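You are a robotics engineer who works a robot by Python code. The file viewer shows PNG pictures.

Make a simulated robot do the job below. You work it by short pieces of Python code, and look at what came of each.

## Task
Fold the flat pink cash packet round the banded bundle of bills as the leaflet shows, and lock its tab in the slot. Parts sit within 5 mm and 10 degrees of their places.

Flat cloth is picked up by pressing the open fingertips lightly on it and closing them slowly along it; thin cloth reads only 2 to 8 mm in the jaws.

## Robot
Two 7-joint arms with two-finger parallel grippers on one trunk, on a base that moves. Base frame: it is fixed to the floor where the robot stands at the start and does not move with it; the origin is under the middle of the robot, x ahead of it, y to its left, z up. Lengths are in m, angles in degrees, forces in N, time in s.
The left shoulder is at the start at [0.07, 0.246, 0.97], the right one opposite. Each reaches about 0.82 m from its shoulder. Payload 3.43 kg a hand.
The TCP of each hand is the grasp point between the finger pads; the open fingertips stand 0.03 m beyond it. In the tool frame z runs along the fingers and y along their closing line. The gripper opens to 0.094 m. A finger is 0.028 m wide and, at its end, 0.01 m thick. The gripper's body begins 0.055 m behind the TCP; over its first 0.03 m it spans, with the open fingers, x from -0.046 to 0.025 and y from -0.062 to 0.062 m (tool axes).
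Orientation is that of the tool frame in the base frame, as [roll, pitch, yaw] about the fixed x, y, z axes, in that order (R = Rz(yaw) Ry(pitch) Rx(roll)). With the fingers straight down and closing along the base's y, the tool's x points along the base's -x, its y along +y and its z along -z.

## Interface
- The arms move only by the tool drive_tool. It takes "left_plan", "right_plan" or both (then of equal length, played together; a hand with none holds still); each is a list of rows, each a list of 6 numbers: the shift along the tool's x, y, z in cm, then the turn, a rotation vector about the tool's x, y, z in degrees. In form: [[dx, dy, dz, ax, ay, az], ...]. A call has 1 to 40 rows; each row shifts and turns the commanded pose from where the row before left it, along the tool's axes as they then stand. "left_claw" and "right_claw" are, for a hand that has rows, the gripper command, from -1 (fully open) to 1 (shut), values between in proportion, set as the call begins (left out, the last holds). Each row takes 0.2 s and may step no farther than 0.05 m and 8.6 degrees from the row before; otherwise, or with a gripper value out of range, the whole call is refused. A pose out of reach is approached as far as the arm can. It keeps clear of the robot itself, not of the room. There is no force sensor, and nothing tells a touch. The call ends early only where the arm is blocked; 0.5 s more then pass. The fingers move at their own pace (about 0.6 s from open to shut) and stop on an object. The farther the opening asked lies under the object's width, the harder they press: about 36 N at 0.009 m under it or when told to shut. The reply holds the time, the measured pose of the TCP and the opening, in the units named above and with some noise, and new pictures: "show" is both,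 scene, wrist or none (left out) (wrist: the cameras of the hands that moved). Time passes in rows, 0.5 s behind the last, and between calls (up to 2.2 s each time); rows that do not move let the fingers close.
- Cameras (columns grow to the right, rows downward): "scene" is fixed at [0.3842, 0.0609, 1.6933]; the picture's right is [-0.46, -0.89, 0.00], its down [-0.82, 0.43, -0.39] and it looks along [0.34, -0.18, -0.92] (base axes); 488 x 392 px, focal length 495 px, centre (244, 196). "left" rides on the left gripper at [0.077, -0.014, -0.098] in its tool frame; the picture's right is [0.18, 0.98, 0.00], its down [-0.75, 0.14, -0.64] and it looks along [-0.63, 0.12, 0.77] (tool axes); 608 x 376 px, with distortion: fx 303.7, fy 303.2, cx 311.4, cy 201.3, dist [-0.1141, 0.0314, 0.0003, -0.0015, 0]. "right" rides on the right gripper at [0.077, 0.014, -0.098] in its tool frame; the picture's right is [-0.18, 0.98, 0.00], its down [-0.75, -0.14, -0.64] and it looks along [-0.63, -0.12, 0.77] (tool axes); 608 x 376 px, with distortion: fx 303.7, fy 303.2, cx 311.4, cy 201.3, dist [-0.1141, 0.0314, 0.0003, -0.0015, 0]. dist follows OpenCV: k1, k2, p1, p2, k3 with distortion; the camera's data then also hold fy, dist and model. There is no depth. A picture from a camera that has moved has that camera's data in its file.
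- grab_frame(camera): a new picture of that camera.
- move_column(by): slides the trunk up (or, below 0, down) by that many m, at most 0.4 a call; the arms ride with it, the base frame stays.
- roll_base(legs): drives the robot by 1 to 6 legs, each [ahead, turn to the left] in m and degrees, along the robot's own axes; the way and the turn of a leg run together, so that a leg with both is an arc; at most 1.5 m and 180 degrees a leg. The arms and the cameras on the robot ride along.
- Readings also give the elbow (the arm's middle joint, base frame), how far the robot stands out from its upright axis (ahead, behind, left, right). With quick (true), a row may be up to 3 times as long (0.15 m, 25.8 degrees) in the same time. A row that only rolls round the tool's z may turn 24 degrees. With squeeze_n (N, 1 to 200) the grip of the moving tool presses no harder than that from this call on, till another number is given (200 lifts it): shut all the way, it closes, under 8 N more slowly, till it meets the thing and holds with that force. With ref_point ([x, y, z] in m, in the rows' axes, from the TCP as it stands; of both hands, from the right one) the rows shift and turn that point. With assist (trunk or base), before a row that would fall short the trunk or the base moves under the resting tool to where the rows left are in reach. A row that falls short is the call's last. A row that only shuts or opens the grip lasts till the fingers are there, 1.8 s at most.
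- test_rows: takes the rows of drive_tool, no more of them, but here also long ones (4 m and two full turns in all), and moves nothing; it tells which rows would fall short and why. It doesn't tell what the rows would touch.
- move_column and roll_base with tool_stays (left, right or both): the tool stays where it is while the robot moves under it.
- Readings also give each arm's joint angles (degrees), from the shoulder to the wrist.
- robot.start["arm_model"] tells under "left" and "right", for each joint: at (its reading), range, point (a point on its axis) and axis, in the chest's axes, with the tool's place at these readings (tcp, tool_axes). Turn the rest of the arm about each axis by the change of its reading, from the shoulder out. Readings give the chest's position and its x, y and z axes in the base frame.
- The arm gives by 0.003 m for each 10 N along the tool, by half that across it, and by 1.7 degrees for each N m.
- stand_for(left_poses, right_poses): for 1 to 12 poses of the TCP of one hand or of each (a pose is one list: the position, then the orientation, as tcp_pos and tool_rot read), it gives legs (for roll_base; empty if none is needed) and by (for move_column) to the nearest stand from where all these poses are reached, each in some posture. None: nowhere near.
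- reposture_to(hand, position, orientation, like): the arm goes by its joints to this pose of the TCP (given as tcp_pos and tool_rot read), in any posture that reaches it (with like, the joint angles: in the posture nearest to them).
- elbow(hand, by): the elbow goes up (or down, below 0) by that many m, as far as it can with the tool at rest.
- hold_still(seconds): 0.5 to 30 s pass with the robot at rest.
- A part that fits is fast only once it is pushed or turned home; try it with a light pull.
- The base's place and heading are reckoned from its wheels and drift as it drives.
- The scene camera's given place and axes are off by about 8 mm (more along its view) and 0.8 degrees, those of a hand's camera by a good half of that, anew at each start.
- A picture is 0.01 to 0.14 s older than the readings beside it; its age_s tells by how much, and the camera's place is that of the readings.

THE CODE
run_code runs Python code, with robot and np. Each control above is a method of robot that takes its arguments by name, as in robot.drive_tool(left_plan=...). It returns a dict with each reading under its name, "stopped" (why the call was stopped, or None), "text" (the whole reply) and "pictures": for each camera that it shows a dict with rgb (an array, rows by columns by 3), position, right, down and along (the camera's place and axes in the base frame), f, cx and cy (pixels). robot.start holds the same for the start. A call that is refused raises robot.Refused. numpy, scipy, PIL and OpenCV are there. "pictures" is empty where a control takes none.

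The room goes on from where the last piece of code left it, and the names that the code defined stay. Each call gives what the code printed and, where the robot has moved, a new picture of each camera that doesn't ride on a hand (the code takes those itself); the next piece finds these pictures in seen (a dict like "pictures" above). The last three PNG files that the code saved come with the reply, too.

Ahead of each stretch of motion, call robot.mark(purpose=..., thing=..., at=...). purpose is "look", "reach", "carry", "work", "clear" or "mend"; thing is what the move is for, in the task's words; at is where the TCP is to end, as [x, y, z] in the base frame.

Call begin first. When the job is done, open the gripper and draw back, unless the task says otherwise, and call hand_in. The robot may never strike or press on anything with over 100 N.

Request:
begin()

```text
The code runs in /workdir/runs/start0.
time: 0.0
left_tcp_pos: [0.5583, 0.2359, 0.9494]
left_tool_rot: [-180.0, -0.1, -180.0]
left_width: 0.094
left_joint angles: [152.3, 2.6, 4.5, 80.1, 20.4, -86.0, 29.2]
left_elbow: [0.23, 0.2571, 1.2117]
right_tcp_pos: [0.416, -0.5689, 1.0015]
right_tool_rot: [-180.0, 0.0, 180.0]
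right_width: 0.0939
right_joint angles: [153.3, 6.2, -53.5, 78.3, 47.5, -97.1, -25.0]
right_elbow: [0.2112, -0.3022, 1.2163]
trunk travel left (down, up): [-0.55, 0.29]
robot x, y, heading: [-0.0011, -0.0, -0.0]
stands out: [0.615, 0.272, 0.309, 0.631]
chest position: [-0.0, -0.001, 0.9698]
chest axes: [[1.0, 0.0, -0.0001], [0.0, 1.0, 0.0001], [0.0001, -0.0001, 1.0]]
at 0 s; pictures: scene
```

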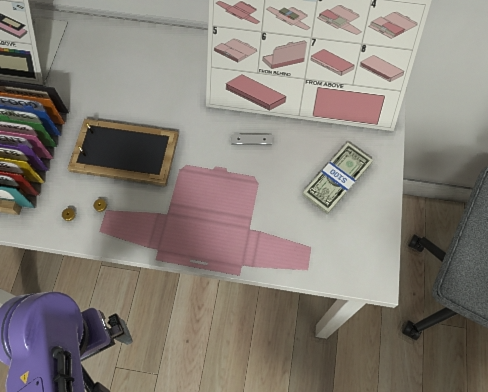

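```python
from PIL import Image
import cv2, json
print(robot.start.keys())
print(robot.start['text'])
print(json.dumps(robot.start['arm_model'], default=str)[:3000])
def save(p,name,scale=2,crop=None):
    im=Image.fromarray(p['rgb'])
    if crop: im=im.crop(crop)
    im=im.resize((int(im.width*scale),int(im.height*scale)),Image.LANCZOS)
    im.save(name)
fr={}
for c in ['scene','left','right']:
    r=robot.grab_frame(camera=c)
    fr[c]=r['pictures'][c]
    print({k:v for k,v in fr[c].items() if k!='rgb'})
save(fr['scene'],'scene.png',3)
save(fr['left'],'left.png',2)
save(fr['right'],'right.png',2)
```

```text
dict_keys(['stopped', 'text', 'time', 'left_tcp_pos', 'left_tool_rot', 'left_width', 'left_joint angles', 'left_elbow', 'right_tcp_pos', 'right_tool_rot', 'right_width', 'right_joint angles', 'right_elbow', 'trunk travel left (down, up)', 'robot x, y, heading', 'stands out', 'chest position', 'chest axes', 'pictures', 'arm_model'])
time: 0.0
left_tcp_pos: [0.5583, 0.2359, 0.9494]
left_tool_rot: [-180.0, -0.1, -180.0]
left_width: 0.094
left_joint angles: [152.3, 2.6, 4.5, 80.1, 20.4, -86.0, 29.2]
left_elbow: [0.23, 0.2571, 1.2117]
right_tcp_pos: [0.416, -0.5689, 1.0015]
right_tool_rot: [-180.0, 0.0, 180.0]
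right_width: 0.0939
right_joint angles: [153.3, 6.2, -53.5, 78.3, 47.5, -97.1, -25.0]
right_elbow: [0.2112, -0.3022, 1.2163]
trunk travel left (down, up): [-0.55, 0.29]
robot x, y, heading: [-0.0011, -0.0, -0.0]
stands out: [0.615, 0.272, 0.309, 0.631]
chest position: [-0.0, -0.001, 0.9698]
chest axes: [[1.0, 0.0, -0.0001], [0.0, 1.0, 0.0001], [0.0001, -0.0001, 1.0]]
{"left": {"at": [152.28, 2.64, 4.49, 80.14, 20.36, -86.01, 29.18], "range": [[-66.0, 170.0], [-23.0, 147.0], [-147.0, 147.0], [2.0, 144.0], [-164.0, 164.0], [-164.0, 164.0], [-172.0, 172.0]], "point": [[0.0699, 0.1772, 0.0001], [0.0699, 0.2464, 0.0001], [0.1102, 0.2504, 0.0769], [0.2306, 0.2574, 0.2425], [0.3414, 0.2517, 0.2383], [0.5577, 0.236, 0.1696], [0.5577, 0.236, 0.1146]], "axis": [[0.0, -1.0, 0.0001], [-0.8853, 0.0, 0.465], [-0.4645, -0.0461, -0.8844], [0.048, 0.9959, -0.0772], [-0.9508, 0.0693, 0.3021], [-0.4223, -0.7561, 0.5], [-0.0003, 0.0, 1.0]], "slides": [false, false, false, false, false, false, false], "tcp": [0.5577, 0.236, -0.0204], "tool_axes": [[-1.0, -0.0001, -0.0003], [-0.0001, 1.0, 0.0], [0.0003, 0.0, -1.0]]}, "right": {"at": [153.26, 6.18, -53.47, 78.28, 47.47, -97.08, -25.0], "range": [[-66.0, 170.0], [-23.0, 147.0], [-147.0, 147.0], [2.0, 144.0], [-164.0, 164.0], [-164.0, 164.0], [-172.0, 172.0]], "point": [[0.0699, -0.177, 0.0001], [0.0699, -0.2462, 0.0001], [0.1087, -0.2555, 0.0772], [0.2139, -0.301, 0.247], [0.2853, -0.3854, 0.258], [0.4157, -0.5683, 0.2222], [0.4157, -0.5683, 0.1672]], "axis": [[0.0, -1.0, 0.0001], [0.8931, 0.0, -0.4498], [0.4471, -0.1076, 0.888], [0.7466, 0.5917, -0.3042], [0.5732, -0.8042, -0.1574], [-0.3658, -0.7849, -0.5001], [0.0004, -0.0003, -1.0]], "slides": [false, false, false, false, false, false, false], "tcp": [0.4158, -0.5684, 0.0322], "tool_axes":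 [[-1.0, 0.0, -0.0004], [0.0, 1.0, -0.0003], [0.0004, -0.0003, -1.0]]}}
{'position': array([0.3842, 0.0609, 1.6933]), 'right': array([-0.4649, -0.8854,  0.    ]), 'down': array([-0.8161,  0.4285, -0.3879]), 'along': array([ 0.3434, -0.1803, -0.9217]), 'f': 495.1, 'cx': 244.0, 'cy': 196.0, 'age_s': 0.016}
{'position': array([0.4809, 0.2194, 1.0461]), 'right': array([-1.834e-01,  9.831e-01, -3.000e-04]), 'down': array([0.7537, 0.1408, 0.642 ]), 'along': array([ 0.6311,  0.1175, -0.7667]), 'f': 303.7, 'cx': 311.4, 'cy': 201.3, 'fy': 303.2, 'dist': array([-0.1141,  0.0314,  0.0003, -0.0015,  0.    ]), 'model': 'radial', 'age_s': 0.033}
{'position': array([ 0.3408, -0.5541,  1.1006]), 'right': array([ 1.839e-01,  9.829e-01, -1.000e-04]), 'down': array([ 0.7536, -0.1409,  0.642 ]), 'along': array([ 0.631 , -0.1181, -0.7667]), 'f': 303.7, 'cx': 311.4, 'cy': 201.3, 'fy': 303.2, 'dist': array([-0.1141,  0.0314,  0.0003, -0.0015,  0.    ]), 'model': 'radial', 'age_s': 0.019}
at 0 s; pictures: scene.png, left.png, right.png
```

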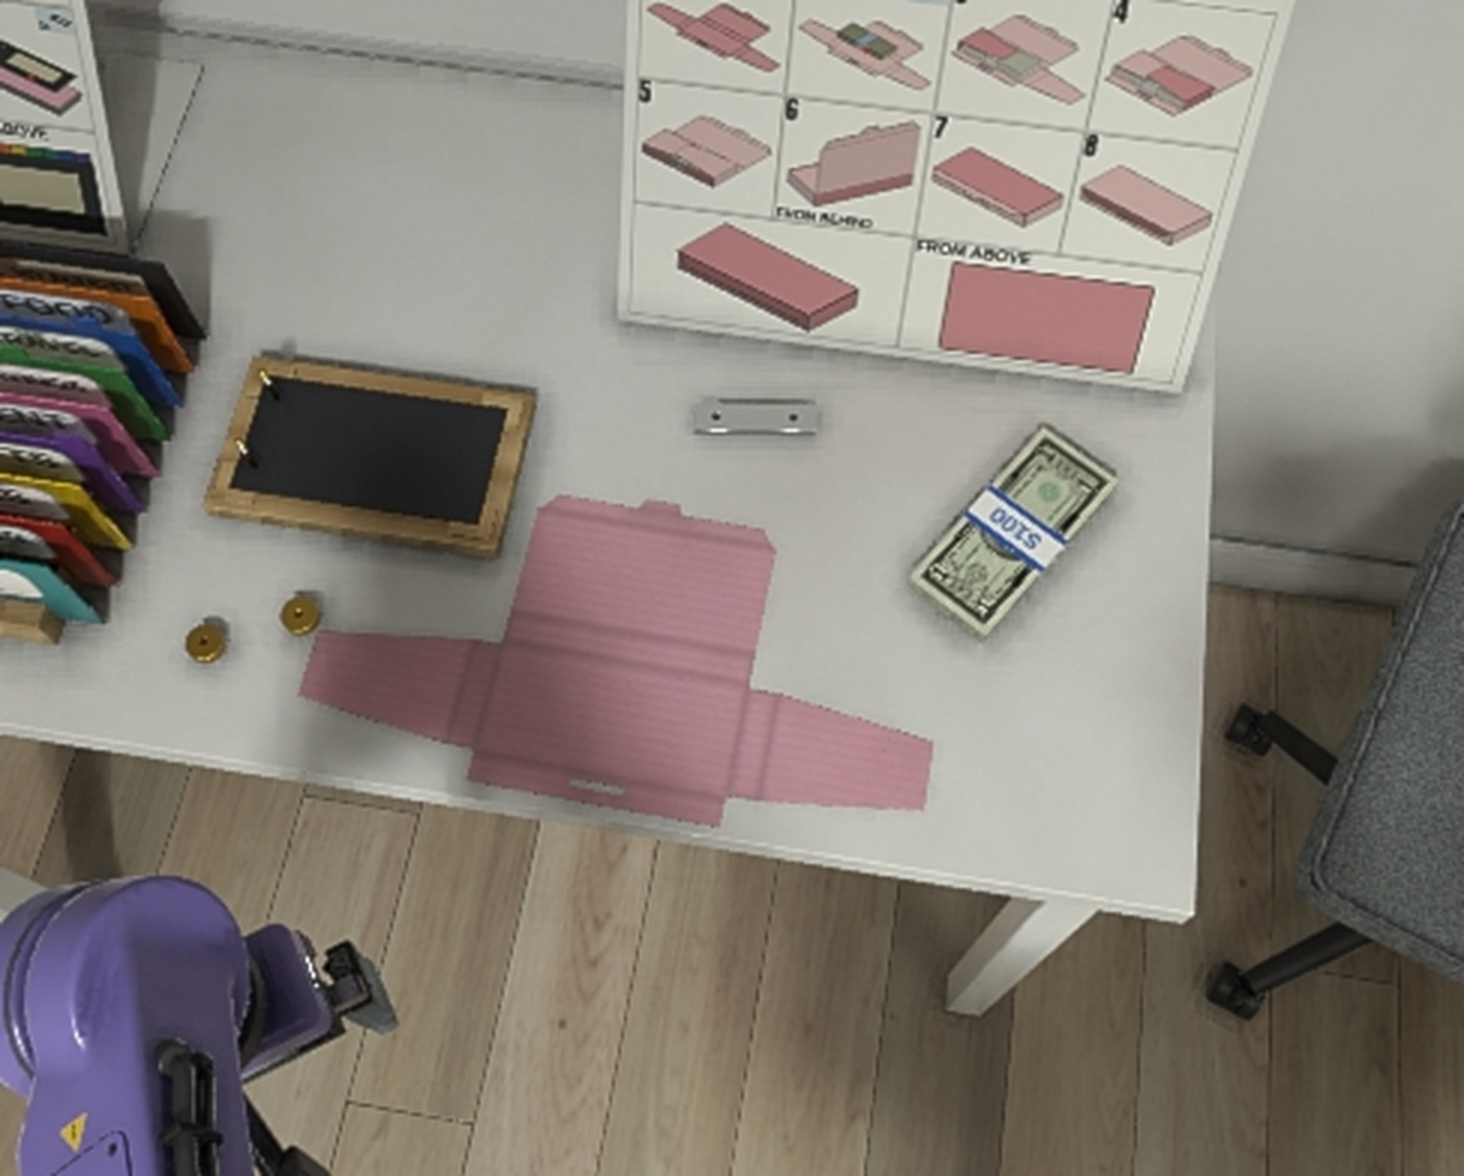

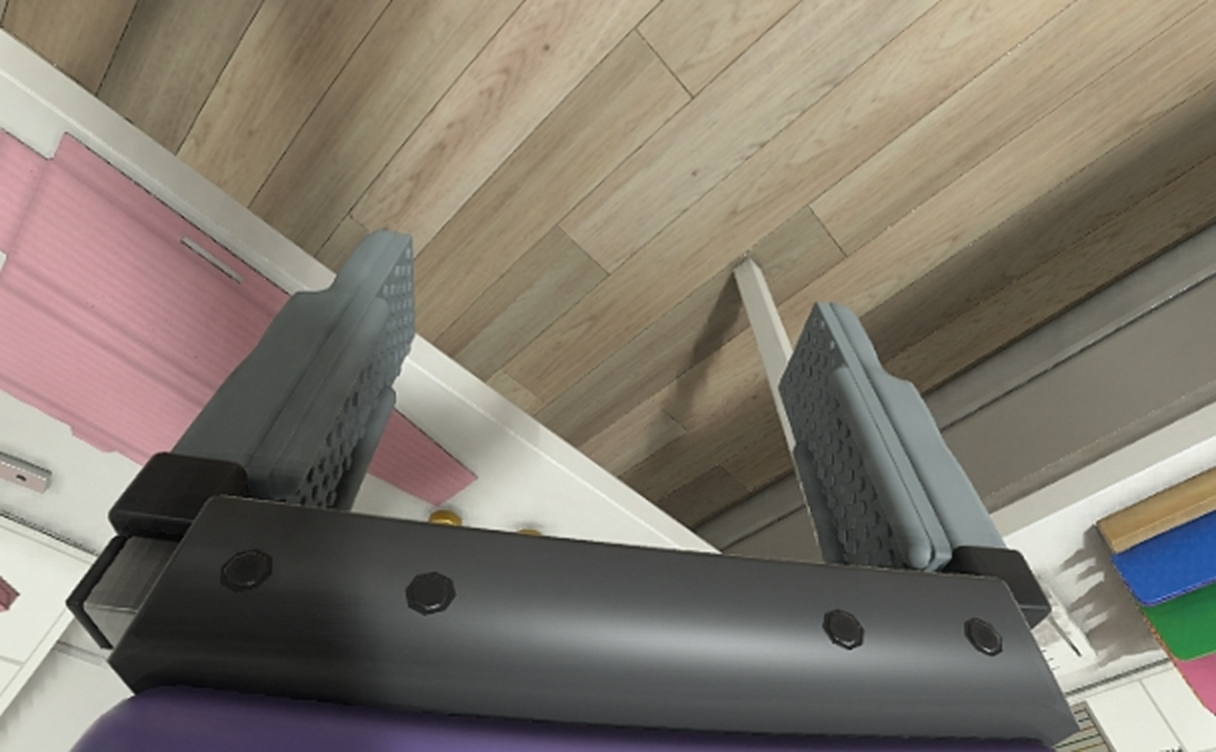

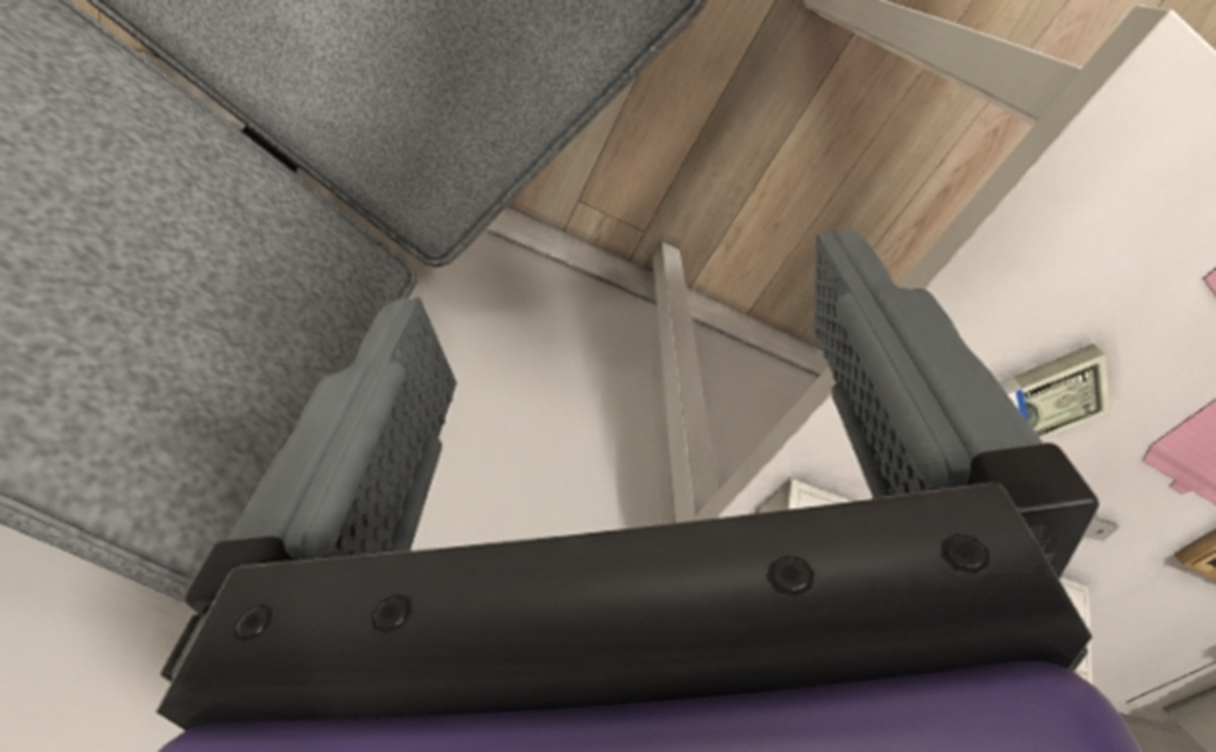

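```python
def avg(c,n=8):
    ps=[robot.grab_frame(camera=c)['pictures'][c] for i in range(n)]
    p=dict(ps[-1]); p['rgb']=np.clip(np.mean([q['rgb'].astype(float) for q in ps],0)+0.5,0,255).astype(np.uint8)
    return p
S0=avg('scene',12)
save(S0,'a.png',6,(200,0,440,140))
save(S0,'b.png',6,(90,150,330,290))
L0=avg('left',6)
save(L0,'c.png',5,(0,40,260,280))
```

```text
at 0 s; pictures: a.png, b.png, c.png
```

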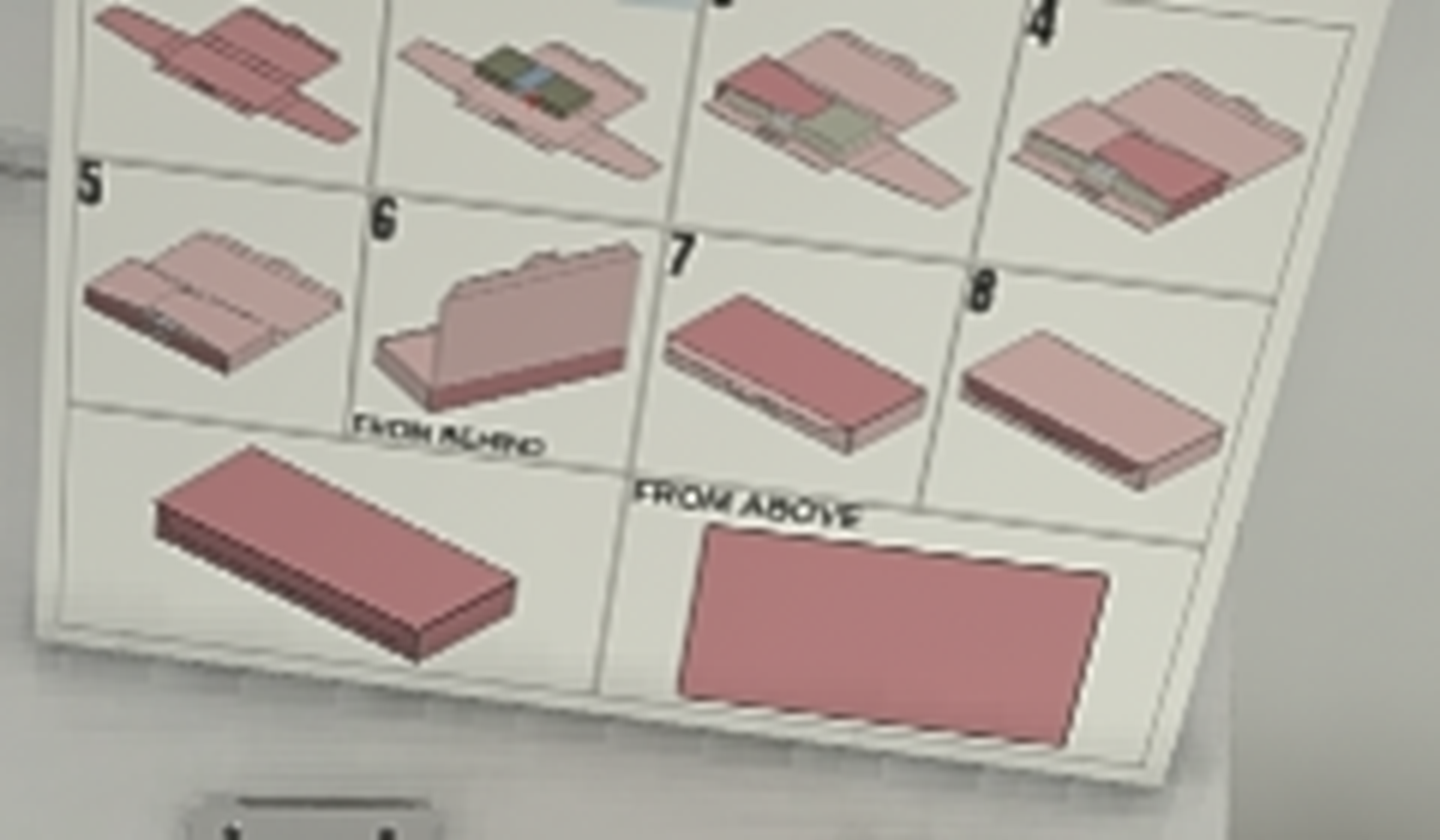

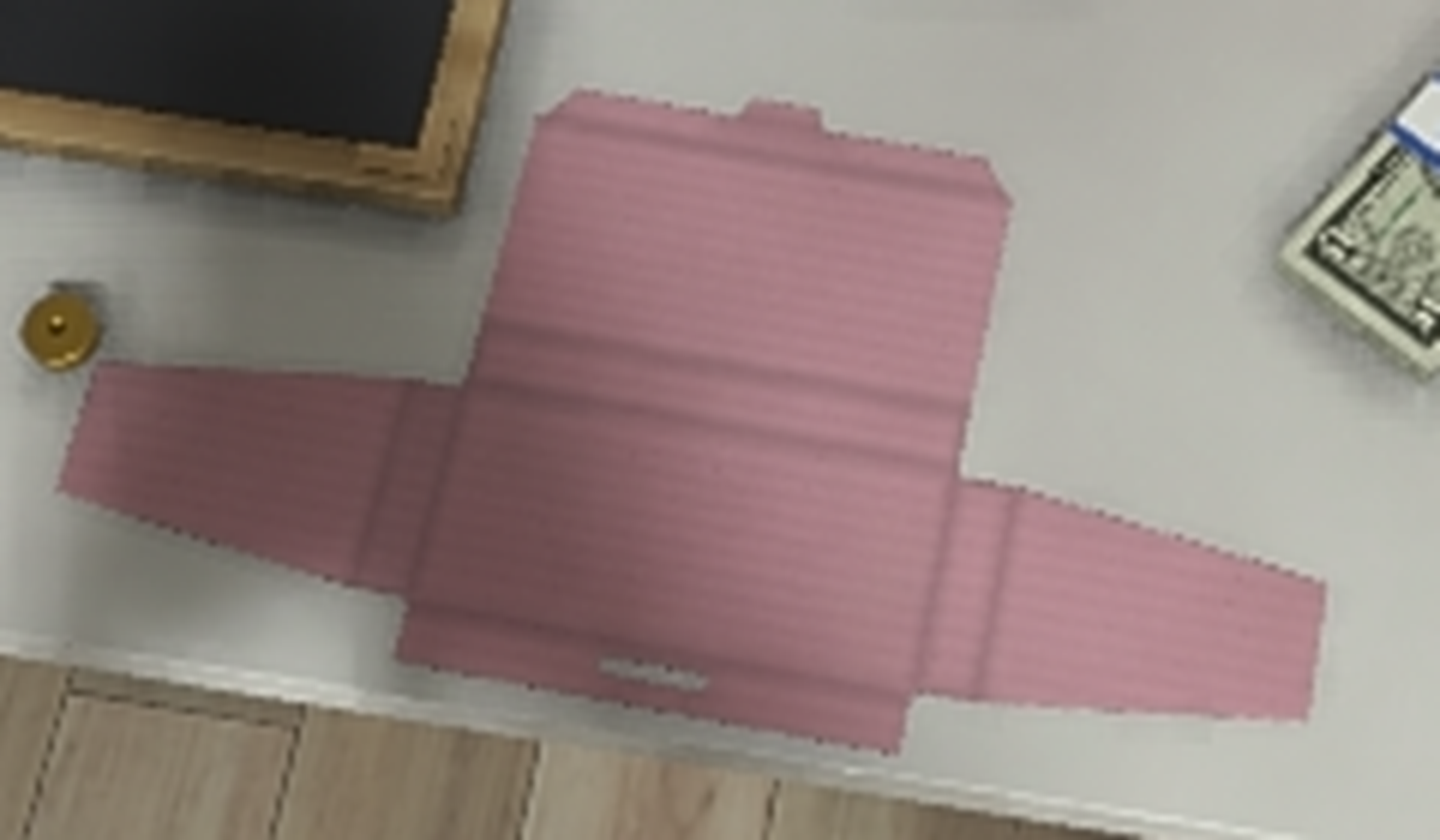

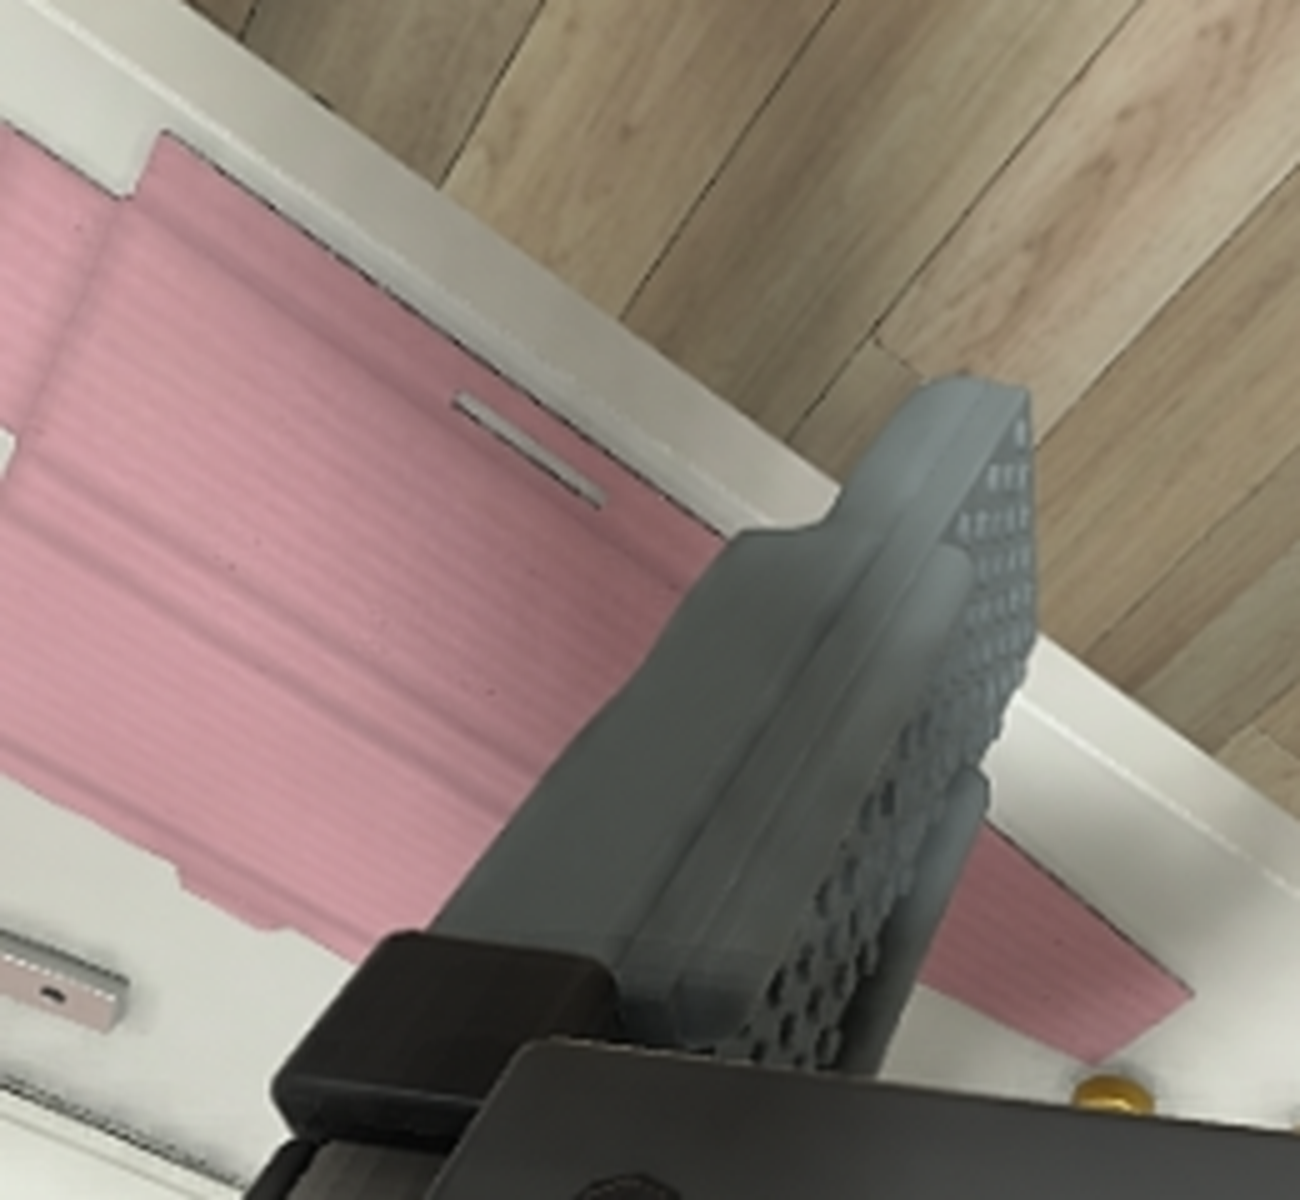

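```python
from scipy.spatial.transform import Rotation as Rot
np.set_printoptions(precision=4,suppress=True,linewidth=160)
def camR(p):
    R=np.stack([p['right'],p['down'],p['along']],1)
    U,_,Vt=np.linalg.svd(R); return U@Vt
def Kd(p):
    K=np.array([[p['f'],0,p['cx']],[0,p.get('fy',p['f']),p['cy']],[0,0,1.]])
    return K,np.array(p.get('dist',np.zeros(5)),float)
def ray(p,uv):
    K,d=Kd(p)
    xy=cv2.undistortPointsIter(np.array([[uv]],float),K,d,None,None,(cv2.TERM_CRITERIA_COUNT|cv2.TERM_CRITERIA_EPS,50,1e-9))[0,0]
    v=camR(p)@np.array([xy[0],xy[1],1.]); return np.array(p['position'],float),v/np.linalg.norm(v)
def onz(p,uv,z):
    o,v=ray(p,uv); return o+v*(z-o[2])/v[2]
def proj(p,X):
    K,d=Kd(p); X=np.atleast_2d(X)
    Xc=(X-p['position'])@camR(p)
    return cv2.projectPoints(Xc.reshape(-1,1,3),np.zeros(3),np.zeros(3),K,d)[0].reshape(-1,2)
def tri(obs):
    A=np.zeros((3,3));b=np.zeros(3)
    for p,uv in obs:
        o,v=ray(p,uv);M=np.eye(3)-np.outer(v,v);A+=M;b+=M@o
    X=np.linalg.solve(A,b)
    res=[np.linalg.norm((np.eye(3)-np.outer(ray(p,uv)[1],ray(p,uv)[1]))@(X-p['position'])) for p,uv in obs]
    return X,np.array(res)
def sb(x,y): return (90+x/6-0.5,150+y/6-0.5)
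def lc(x,y): return (x/5-0.5,40+y/5-0.5)
pairs={'front_r':(sb(899,755),lc(163,130)),'inner_r':(sb(917,695),lc(128,198)),'slot_r':(sb(708,683),lc(457,400)),'slot_l':(sb(598,665),lc(603,502)),
'lflap_f':(sb(57,489),lc(1195,993)),'lflap_b':(sb(97,362),lc(1098,1066)),'inner_rb':(sb(960,479),lc(14,437)),'tab_r':(sb(818,110),lc(182,888)),'tab_l':(sb(755,99),lc(272,932))}
for k,(a,b) in pairs.items():
    print(k,*tri([(S0,a),(L0,b)]))
R0=avg('right',6)
save(R0,'c.png',6,(420,100,608,320))
```

```text
front_r [ 0.5964 -0.0368  0.7528] [0.0048 0.0048]
inner_r [ 0.612  -0.0511  0.7513] [0.0052 0.0052]
slot_r [0.6464 0.0083 0.7537] [0.0054 0.0054]
slot_l [0.6669 0.0375 0.7557] [0.0045 0.0045]
lflap_f [0.8031 0.1725 0.755 ] [0.0039 0.0039]
lflap_b [0.8396 0.1445 0.7553] [0.0045 0.0045]
inner_rb [ 0.67   -0.0967  0.7559] [0.0058 0.0058]
tab_r [ 0.8129 -0.1153  0.7568] [0.0058 0.0058]
tab_l [ 0.8287 -0.0973  0.7544] [0.0066 0.0066]
at 0 s; pictures: c.png
```

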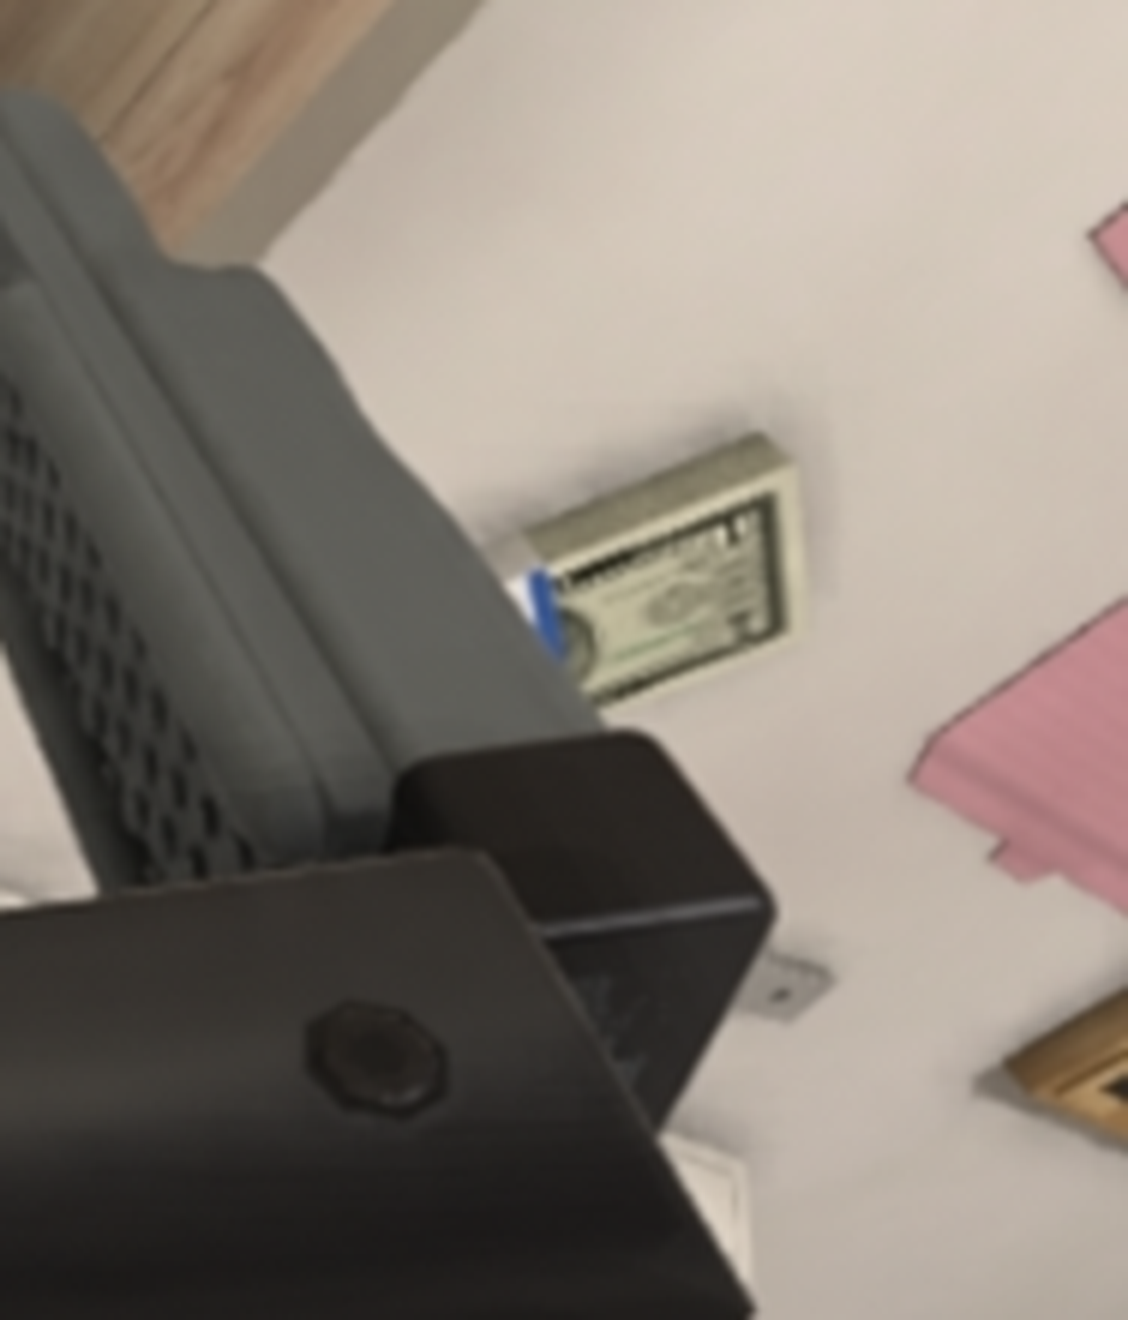

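```python
pts={'front_r':(899,755),'front_l':(397,660),'inner_r':(917,695),'inner_l':(408,597),'inner_rb':(960,479),'inner_lb':(466,385),'slot_r':(708,683),'slot_l':(598,665),
'lf_f':(57,489),'lf_b':(97,362),'rf_f':(1307,720),'rf_b':(1327,583),'lid_l':(537,117),'lid_r':(1013,205),'tuck_l':(577,89),'tuck_r':(987,159),'tab_l':(755,99),'tab_r':(818,110)}
ZT=0.752
W={k:onz(S0,sb(*v),ZT) for k,v in pts.items()}
C=(W['inner_r']+W['inner_l']+W['inner_rb']+W['inner_lb'])/4
ey=(W['lf_f']+W['lf_b']-W['rf_f']-W['rf_b']);ey/=np.linalg.norm(ey);ex=np.cross(ey,[0,0,1])
print(C,ex,ey,np.degrees(np.arctan2(ex[1],ex[0])))
for k,v in W.items(): print(k,np.round([(v-C)@ex*1000,(v-C)@ey*1000],1))
def ortho(p,C,ex,ey,xr,yr,res=0.0005,z=None,grid=0.05):
    xs=np.arange(xr[1],xr[0],-res);ys=np.arange(yr[1],yr[0],-res)
    X=C[None,None]+xs[:,None,None]*ex+ys[None,:,None]*ey
    if z is not None: X[...,2]=z
    uv=proj(p,X.reshape(-1,3)).reshape(len(xs),len(ys),2).astype(np.float32)
    im=cv2.remap(p['rgb'],uv[...,0],uv[...,1],cv2.INTER_CUBIC)
    if grid:
        for gx in np.arange(np.ceil(xr[0]/grid),np.floor(xr[1]/grid)+1)*grid:
            for gy in np.arange(np.ceil(yr[0]/grid),np.floor(yr[1]/grid)+1)*grid:
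                q=(int(round((yr[1]-gy)/res)),int(round((xr[1]-gx)/res)))
                cv2.drawMarker(im,q,(0,0,255) if abs(gx)+abs(gy)>1e-6 else (255,0,0),cv2.MARKER_CROSS,7,1)
    return im
Image.fromarray(ortho(S0,C,ex,ey,(-0.2,0.5),(-0.5,0.5),0.0007)).save('a.png')
```

```text
[ 0.6898 -0.0094  0.752 ] [ 0.7833 -0.6217  0.    ] [0.6217 0.7833 0.    ] -38.43879537654766
front_r [-59.  -83.2]
front_l [-58.6  83.7]
inner_r [-38.5 -85.2]
inner_l [-37.2  85.5]
inner_rb [ 36.9 -85.4]
inner_lb [38.8 85.1]
slot_r [-47.2 -17.7]
slot_l [-48.   18.9]
lf_f [-22.7 210.1]
lf_b [ 23.5 210.3]
rf_f [ -23.1 -210.7]
rf_b [  23.9 -210.9]
lid_l [141.3  85.3]
lid_r [139.1 -85.2]
tuck_l [154.6  74. ]
tuck_r [154.8 -73.2]
tab_l [162.5  11.4]
tab_r [162.4 -11.3]
at 0 s; pictures: a.png
```

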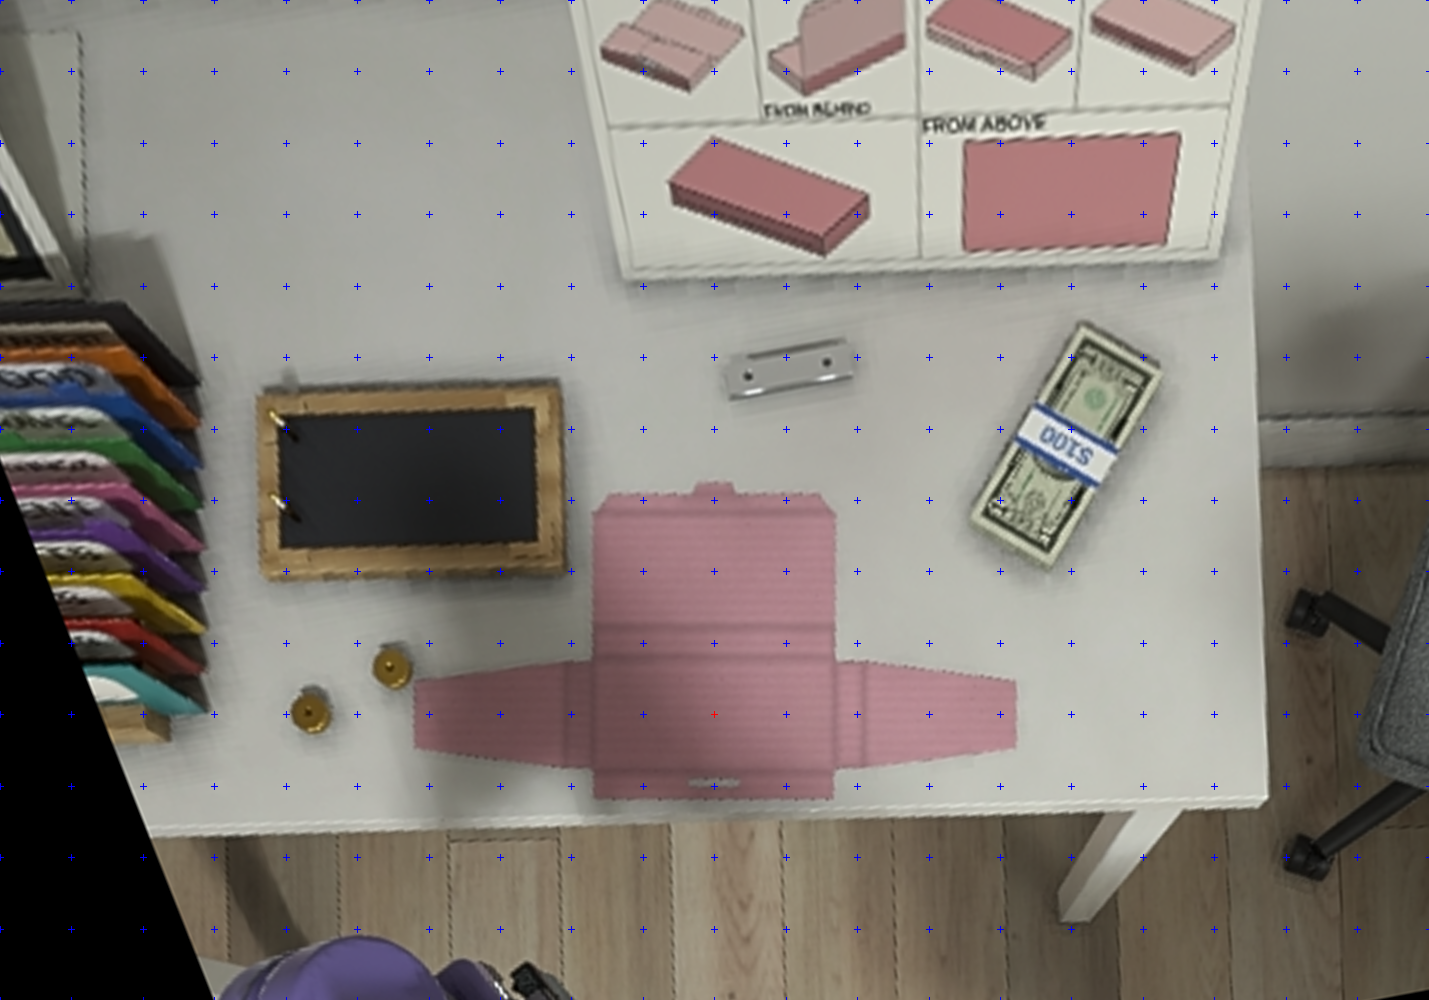

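```python
def P(v): v=np.array(v,float); return np.array([(v-C)@ex,(v-C)@ey,v[2]])
for nm,p,uv,z in [('other edge1',L0,(500,266),.75),('other edge2',L0,(607,207),.75),('leg foot',L0,(372,130),0),('edge',L0,(360,275),.72),('wall1',L0,(445,192),0),('wall2',L0,(607,113),0),('wall0',L0,(350,262),0),
  ('leg r',S0,(321,337),0),('chair',S0,(435,297),.47),('chair w',S0,(410,330),0.03),('rack',L0,(548,262),.76),('white',S0,(5,300),0.0),('chair2',R0,(215,131),.47),('legR',R0,(408,2),0),('cornerR',R0,(583,4),.75)]:
    X=onz(p,uv,z); print(nm,X,P(X))
print('robot',P([0,0,0]))
a=ortho(L0,C,ex,ey,(-0.9,0.8),(-0.9,1.3),0.002,z=0.75,grid=0.1)
b=ortho(L0,C,ex,ey,(-0.9,0.8),(-0.9,1.3),0.002,z=0.0,grid=0.1)
Image.fromarray(a).save('a.png');Image.fromarray(b).save('b.png')
```

```text
other edge1 [0.8042 0.5958 0.75  ] [-0.2866  0.5452  0.75  ]
other edge2 [0.6573 0.6818 0.75  ] [-0.4551  0.5213  0.75  ]
leg foot [0.9527 0.5409 0.    ] [-0.1361  0.5945  0.    ]
edge [0.9019 0.3859 0.72  ] [-0.0796  0.4416  0.72  ]
wall1 [1.1784 0.9586 0.    ] [-0.2191  1.062   0.    ]
wall2 [0.6841 1.4373 0.    ] [-0.9039  1.1297  0.    ]
wall0 [1.7275 0.6654 0.    ] [0.3933 1.1737 0.    ]
leg r [ 0.4477 -0.2606  0.    ] [-0.0335 -0.3472  0.    ]
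chair [ 0.3813 -0.4701  0.47  ] [ 0.0448 -0.5526  0.47  ]
chair w [ 0.3302 -0.5243  0.03  ] [ 0.0384 -0.6268  0.03  ]
rack [0.7718 0.6619 0.76  ] [-0.3532  0.5769  0.76  ]
white [1.0533 0.6299 0.    ] [-0.1127  0.7268  0.    ]
chair2 [ 0.6114 -0.8302  0.47  ] [ 0.4489 -0.6916  0.47  ]
legR [ 0.4919 -0.2702  0.    ] [ 0.0072 -0.3272  0.    ]
cornerR [ 0.4167 -0.2788  0.75  ] [-0.0464 -0.3808  0.75  ]
robot [-0.5461 -0.4214  0.    ]
at 0 s; pictures: a.png, b.png
```

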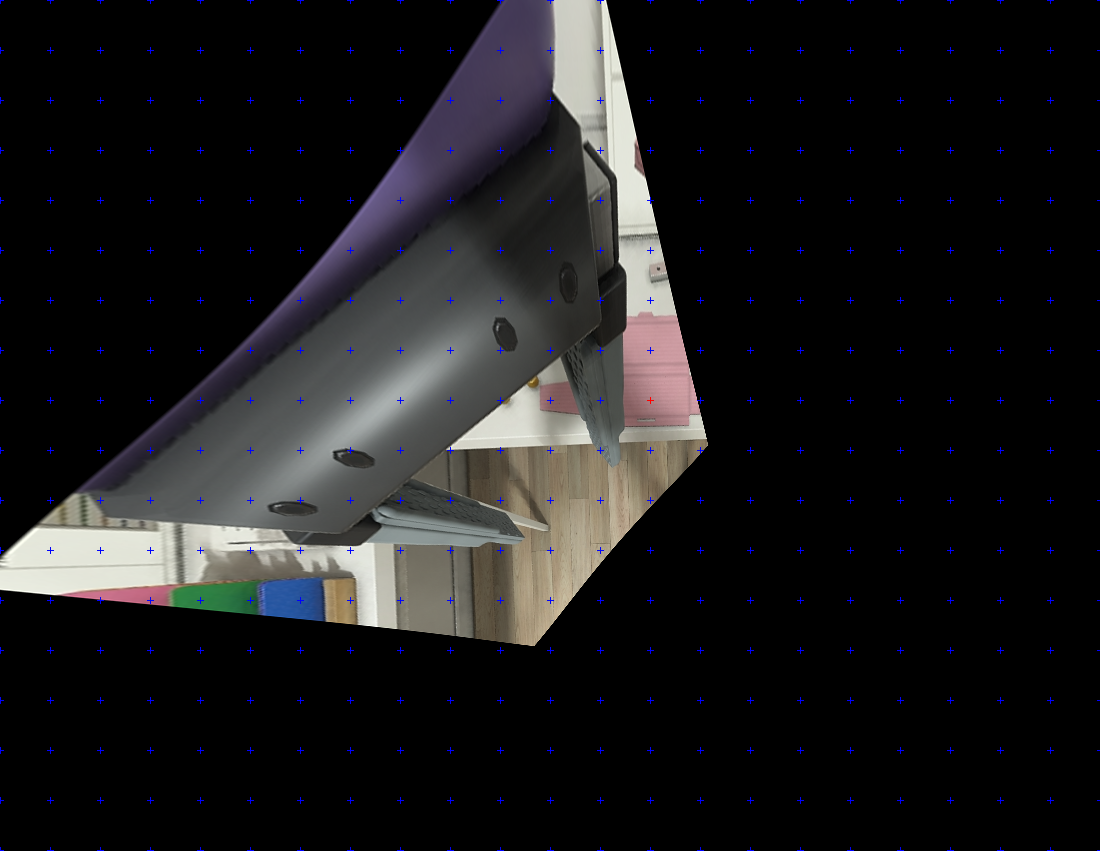

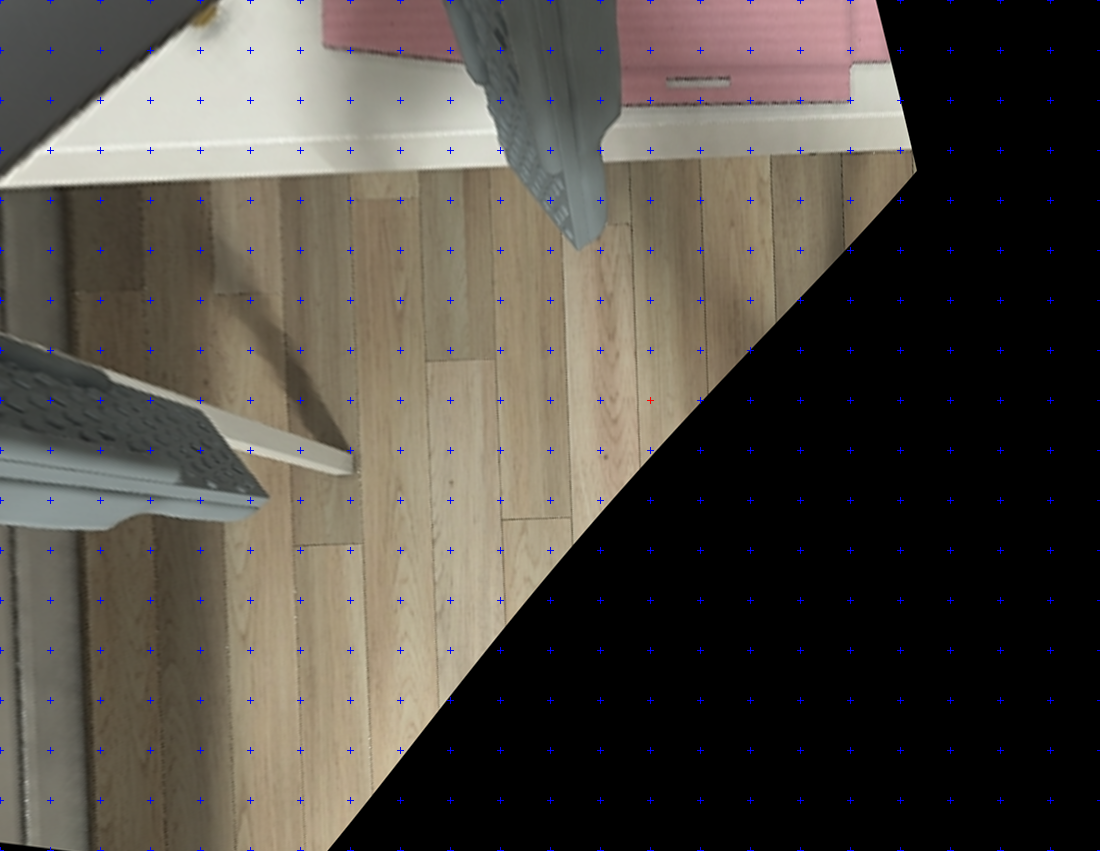

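```python
from scipy.optimize import least_squares
from scipy.spatial.transform import Slerp
AM=robot.start['arm_model']
def fk(h,q):
    m=AM[h];R=np.eye(3);t=np.zeros(3);pts=[]
    for i in range(7):
        a=np.array(m['axis'][i]);a=a/np.linalg.norm(a);p=np.array(m['point'][i])
        pts.append(R@p+t)
        Ri=Rot.from_rotvec(a*np.radians(q[i]-m['at'][i])).as_matrix()
        t=R@(p-Ri@p)+t;R=R@Ri
    return R@np.array(m['tcp'])+t,R@np.array(m['tool_axes']).T,np.array(pts)
def ik(h,p,R,q0,w=0.002):
    rg=np.array(AM[h]['range']);q0=np.clip(q0,rg[:,0]+1,rg[:,1]-1)
    def f(q):
        a,b,_=fk(h,q)
        return np.r_[(a-p)*100,Rot.from_matrix(b.T@R).as_rotvec()*20,w*(q-q0)]
    s=least_squares(f,q0,bounds=(rg[:,0],rg[:,1]))
    return s.x,np.linalg.norm(s.fun[:6])
def Rz(a): return Rot.from_euler('z',a,degrees=True).as_matrix()
def Rx(a): return Rot.from_euler('x',a,degrees=True).as_matrix()
def Ry(a): return Rot.from_euler('y',a,degrees=True).as_matrix()
RD=np.diag([-1.,1,-1])
def ori(f=0,tilt=0,side=0):
    # f: heading the camera faces; tilt>0: fingers swing toward that heading; side>0: fingers swing to its left
    return Rz(f)@Rx(side)@Ry(-tilt)@RD
def chain(h,poses,stand,zc=0.97):
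    q=np.array(AM[h]['at']);p0,R0_,_=fk(h,q)
    for nm,p,R in poses:
        pc=np.array(p)-np.array([stand[0],stand[1],zc-0.75]);sl=Slerp([0,1],Rot.from_matrix([R0_,R]))
        for s in np.linspace(0,1,6)[1:]:
            q,e=ik(h,p0+(pc-p0)*s,sl(s).as_matrix(),q)
        p0,R0_=pc,R
        print(h,nm,np.round(q),round(e,2),'elbow',fk(h,q)[2][3])
st=(-0.43,-0.02)
chain('right',[('look',(0.12,-0.16,0.22),ori(0,50)),('bundle',(0.15,-0.22,0.03),ori(-28)),('mid',(0.05,-0.1,0.1),ori(30)),('place',(0,-0.04,0.03),ori(90,25)),('flap',(0,-0.19,0.03),ori(90,0)),('flap2',(0,-0.12,0.1),ori(90,-40)),('flap3',(0,-0.17,0.05),ori(90,50)),('press',(0,-0.02,0.05),ori(90,20)),('front',(-0.1,0,0.0),ori(0,70)),('tab',(0.17,0,0.03),ori(0,0)),('tab2',(0.1,0,0.1),ori(0,50))],st)
chain('left',[('flap',(0,0.19,0.03),ori(-90,0)),('flap2',(0,0.12,0.1),ori(-90,-40)),('flap3',(0,0.17,0.05),ori(-90,50)),('press',(0,0.02,0.05),ori(-90,20)),('front',(-0.1,0,0.0),ori(0,70)),('tab',(0.17,0,0.03),ori(0,0))],st)
```

```text
right look [170.  11.  24. 119. -73. -30.  91.] 0.01 elbow [ 0.1463 -0.2878  0.2778]
right bundle [127.  19.  30.  82. -22. -71.  76.] 0.0 elbow [ 0.307  -0.3283  0.1476]
right mid [135.  20.  49. 100. -27. -79.  48.] 0.0 elbow [ 0.2815 -0.326   0.1833]
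right place [113.  36.  63. 115. -53. -56.  -8.] 0.0 elbow [ 0.3054 -0.395   0.0844]
right flap [126.  45.  50. 119. -50. -81.  -5.] 0.0 elbow [ 0.2589 -0.4345  0.1164]
right flap2 [ 137.    0.   48.  100.  -19. -112.   15.] 0.0 elbow [ 0.2833 -0.2266  0.197 ]
right flap3 [108.  72.  62. 120. -30. -55. -52.] 0.0 elbow [ 0.184  -0.513   0.0229]
right press [123.  26.  58. 111. -43. -55.  -9.] 0.0 elbow [ 0.3061 -0.3507  0.1343]
right front [  47.   14.   79.  130. -134. -164.  162.] 0.0 elbow [ 0.278  -0.2879 -0.1991]
right tab [  74.   -5.  124.   49.  -78. -130.   92.] 0.0 elbow [ 0.3495 -0.1949 -0.0622]
right tab2 [  66.   15.  111.  109. -115. -125.  116.] 0.0 elbow [ 0.3365 -0.2941 -0.1063]
left flap [152.  22.  17. 121. -28. -51. -38.] 0.0 elbow [0.2233 0.3489 0.2252]
left flap2 [155. -16.  29. 105.  -9. -87. -14.] 0.0 elbow [0.2092 0.1543 0.2385]
left flap3 [140.  66.  24. 118. -11. -53. -71.] 0.0 elbow [0.1715 0.5069 0.081 ]
left press [144.  15.  34. 115. -12. -39. -42.] 0.0 elbow [0.2579 0.3076 0.2137]
left front [126. -23.  52. 137.  11. 121. -53.] 0.0 elbow [0.2882 0.1119 0.1377]
left tab [ 102.    5.   68.   57.   83.   95. -161.] 0.0 elbow [0.3567 0.246  0.0499]
at 0 s; pictures: none, as the robot has not moved
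```

```python
from scipy.interpolate import PchipInterpolator
last={'r':robot.start}
def meas(h,r=None):
    r=r or last['r']
    return np.array(r[h+'_tcp_pos'],float),Rot.from_euler('xyz',r[h+'_tool_rot'],degrees=True).as_matrix()
cmd={h:meas(h) for h in ['left','right']}
def rows_of(start,poses):
    p,R=start;out=[]
    for q,Q in poses:
        out.append([float(v) for v in np.r_[R.T@(q-p)*100,np.degrees(Rot.from_matrix(R.T@Q).as_rotvec())]]);p,R=q,Q
    return out
def dense(start,wps,smooth=True,n=400):
    Ps=np.array([start[0]]+[w[0] for w in wps]);Rs=Rot.from_matrix([start[1]]+[w[1] for w in wps])
    d=np.linalg.norm(np.diff(Ps,axis=0),axis=1)+0.002*np.degrees((Rs[:-1].inv()*Rs[1:]).magnitude())+1e-6
    s=np.r_[0,np.cumsum(d)];u=np.linspace(0,s[-1],n)
    Pd=PchipInterpolator(s,Ps)(u) if smooth and len(wps)>1 else np.stack([np.interp(u,s,Ps[:,i]) for i in range(3)],1)
    return Pd,Slerp(s,Rs)(np.clip(u,0,s[-1]))
def cost(D,v,w):
    Pd,Rd=D
    c=np.maximum(np.linalg.norm(np.diff(Pd,axis=0),axis=1)/(v*0.2),np.degrees((Rd[:-1].inv()*Rd[1:]).magnitude())/(w*0.2))+1e-9
    return np.r_[0,np.cumsum(c)]
def sample(D,c,n):
    wt=np.ones(n)
    if n>=4: wt[0]=wt[-1]=0.5
    if n>=8: wt[0]=wt[-1]=0.35;wt[1]=wt[-2]=0.75
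    t=np.cumsum(wt)/wt.sum()*c[-1]
    idx=np.interp(t,c,np.arange(len(c)))
    Pd,Rd=D;sl=Slerp(np.arange(len(c)),Rd)
    return [(np.array([np.interp(i,np.arange(len(c)),Pd[:,k]) for k in range(3)]),sl(min(i,len(c)-1)).as_matrix()) for i in idx]
def claw(w): return float(np.clip(1-2*w/0.094,-1,1))
def plan(left=None,right=None,v=0.15,w=38,smooth=True,nmin=1):
    Ds={h:dense(cmd[h],x,smooth) for h,x in (('left',left),('right',right)) if x is not None}
    cs={h:cost(D,v,w) for h,D in Ds.items()}
    m=max(c[-1] for c in cs.values());n=int(np.ceil(m-1e-6));n=n+(2 if n>=6 else 1 if n>=3 else 0);n=max(n,nmin,1)
    return {h:sample(Ds[h],cs[h],n) for h in Ds}
def report(r,hs=('left','right')):
    print('t',r['time'],'stopped',r['stopped'])
    for h in hs:
        p,R=meas(h,r);print(' ',h,'P',np.round(P(p)*1000-[0,0,ZT*1000],1),'err mm',np.round(Pv(p-cmd[h][0])*1000,1),'deg',np.round(Pv(np.degrees(Rot.from_matrix(R@cmd[h][1].T).as_rotvec())),1),'w',r[h+'_width'],'q',r[h+'_joint angles'])
def Pv(v): return np.array([v@ex,v@ey,v[2]])
def play(pl,lw=None,rw=None,show='none',quiet=False,**kw):
    n=len(next(iter(pl.values())));r=None
    for i in range(0,n,40):
        a={h+'_plan':rows_of(cmd[h],x[i:i+40]) for h,x in pl.items()}
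        if lw is not None and i==0: a['left_claw']=claw(lw)
        if rw is not None and i==0: a['right_claw']=claw(rw)
        r=robot.drive_tool(show=show,**a,**kw);last['r']=r
        for h,x in pl.items(): cmd[h]=x[i:i+40][-1]
        if r['stopped']: print(r['text']);break
    if not quiet: report(r,list(pl))
    return r
def go(left=None,right=None,v=0.15,w=38,smooth=True,nmin=1,**kw):
    return play(plan(left,right,v,w,smooth,nmin),**kw)
def test(pl):
    r=robot.test_rows(**{h+'_plan':rows_of(cmd[h],x[:40]) for h,x in pl.items()});print(r['text'])
pl=plan(left=[(np.array([0.38,0.24,0.96]),ori(-60))],right=[(np.array([0.43,-0.21,1.0]),ori(0,0))],v=0.2)
test(pl)
robot.mark(purpose='reach',thing='bundle of bills and cash packet',at=[0.43,-0.21,1.0])
r=play(pl)
print(r['text'])
tgt=C+ex*-0.45+ey*-0.02
hd=np.degrees(np.arctan2(ex[1],ex[0]));a1=np.degrees(np.arctan2(tgt[1],tgt[0]+0.001));d=np.hypot(tgt[0]+0.001,tgt[1])
print(tgt,a1,d,hd)
```

```text
right hand would fall short: row 7, 8, 9, 10, 11 (row 7: the arm would meet the robot's body; short by 0.016 m and 0.0 degrees; another posture of the arm reaches the last pose; with assist the robot looks for a place from which the rows are in reach)
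t 2.6 stopped None
  left P [-348.9   39.   202.3] err mm [48.8 36.2 -5.7] deg [ 0.2  0.1 20.3] w 0.094 q [169.5, 29.4, 20.6, 109.5, -7.2, -87.1, 13.9]
  right P [   1.  -431.3  249.4] err mm [  79.8 -112.7    1.4] deg [-0. -0. -0.] w 0.0939 q [169.0, -20.1, -32.4, 104.9, 50.9, -92.4, -8.5]
time: 2.6
left_tcp_pos: [0.4407, 0.238, 0.9543]
left_tool_rot: [179.8, -0.1, 140.3]
left_width: 0.094
left_joint angles: [169.5, 29.4, 20.6, 109.5, -7.2, -87.1, 13.9]
left_elbow: [0.1459, 0.3786, 1.2175]
right_tcp_pos: [0.4224, -0.3479, 1.0014]
right_tool_rot: [-180.0, 0.0, 180.0]
right_width: 0.0939
right_joint angles: [169.0, -20.1, -32.4, 104.9, 50.9, -92.4, -8.5]
right_elbow: [0.1462, -0.1612, 1.239]
right hand out of reach, approached as far as the arm can: row 7 (row 7: the arm would meet the robot's body; short by 0.019 m and 0.0 degrees)
left joints allow a turn about the tool's z of: [260.0, -150.0]
right joints allow a turn about the tool's z of: [0.0, -160.0]
trunk travel left (down, up): [-0.55, 0.29]
robot x, y, heading: [-0.0011, -0.0, -0.0]
stands out: [0.501, 0.272, 0.454, 0.41]
chest position: [-0.0, -0.001, 0.9699]
chest axes: [[1.0, 0.0, -0.0001], [0.0, 1.0, 0.0001], [0.0001, -0.0001, 1.0]]
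[0.3249 0.2547 0.752 ] 38.007217043639194 0.4135570942027418 -38.43879537654766
at 3 s; pictures: scene
```

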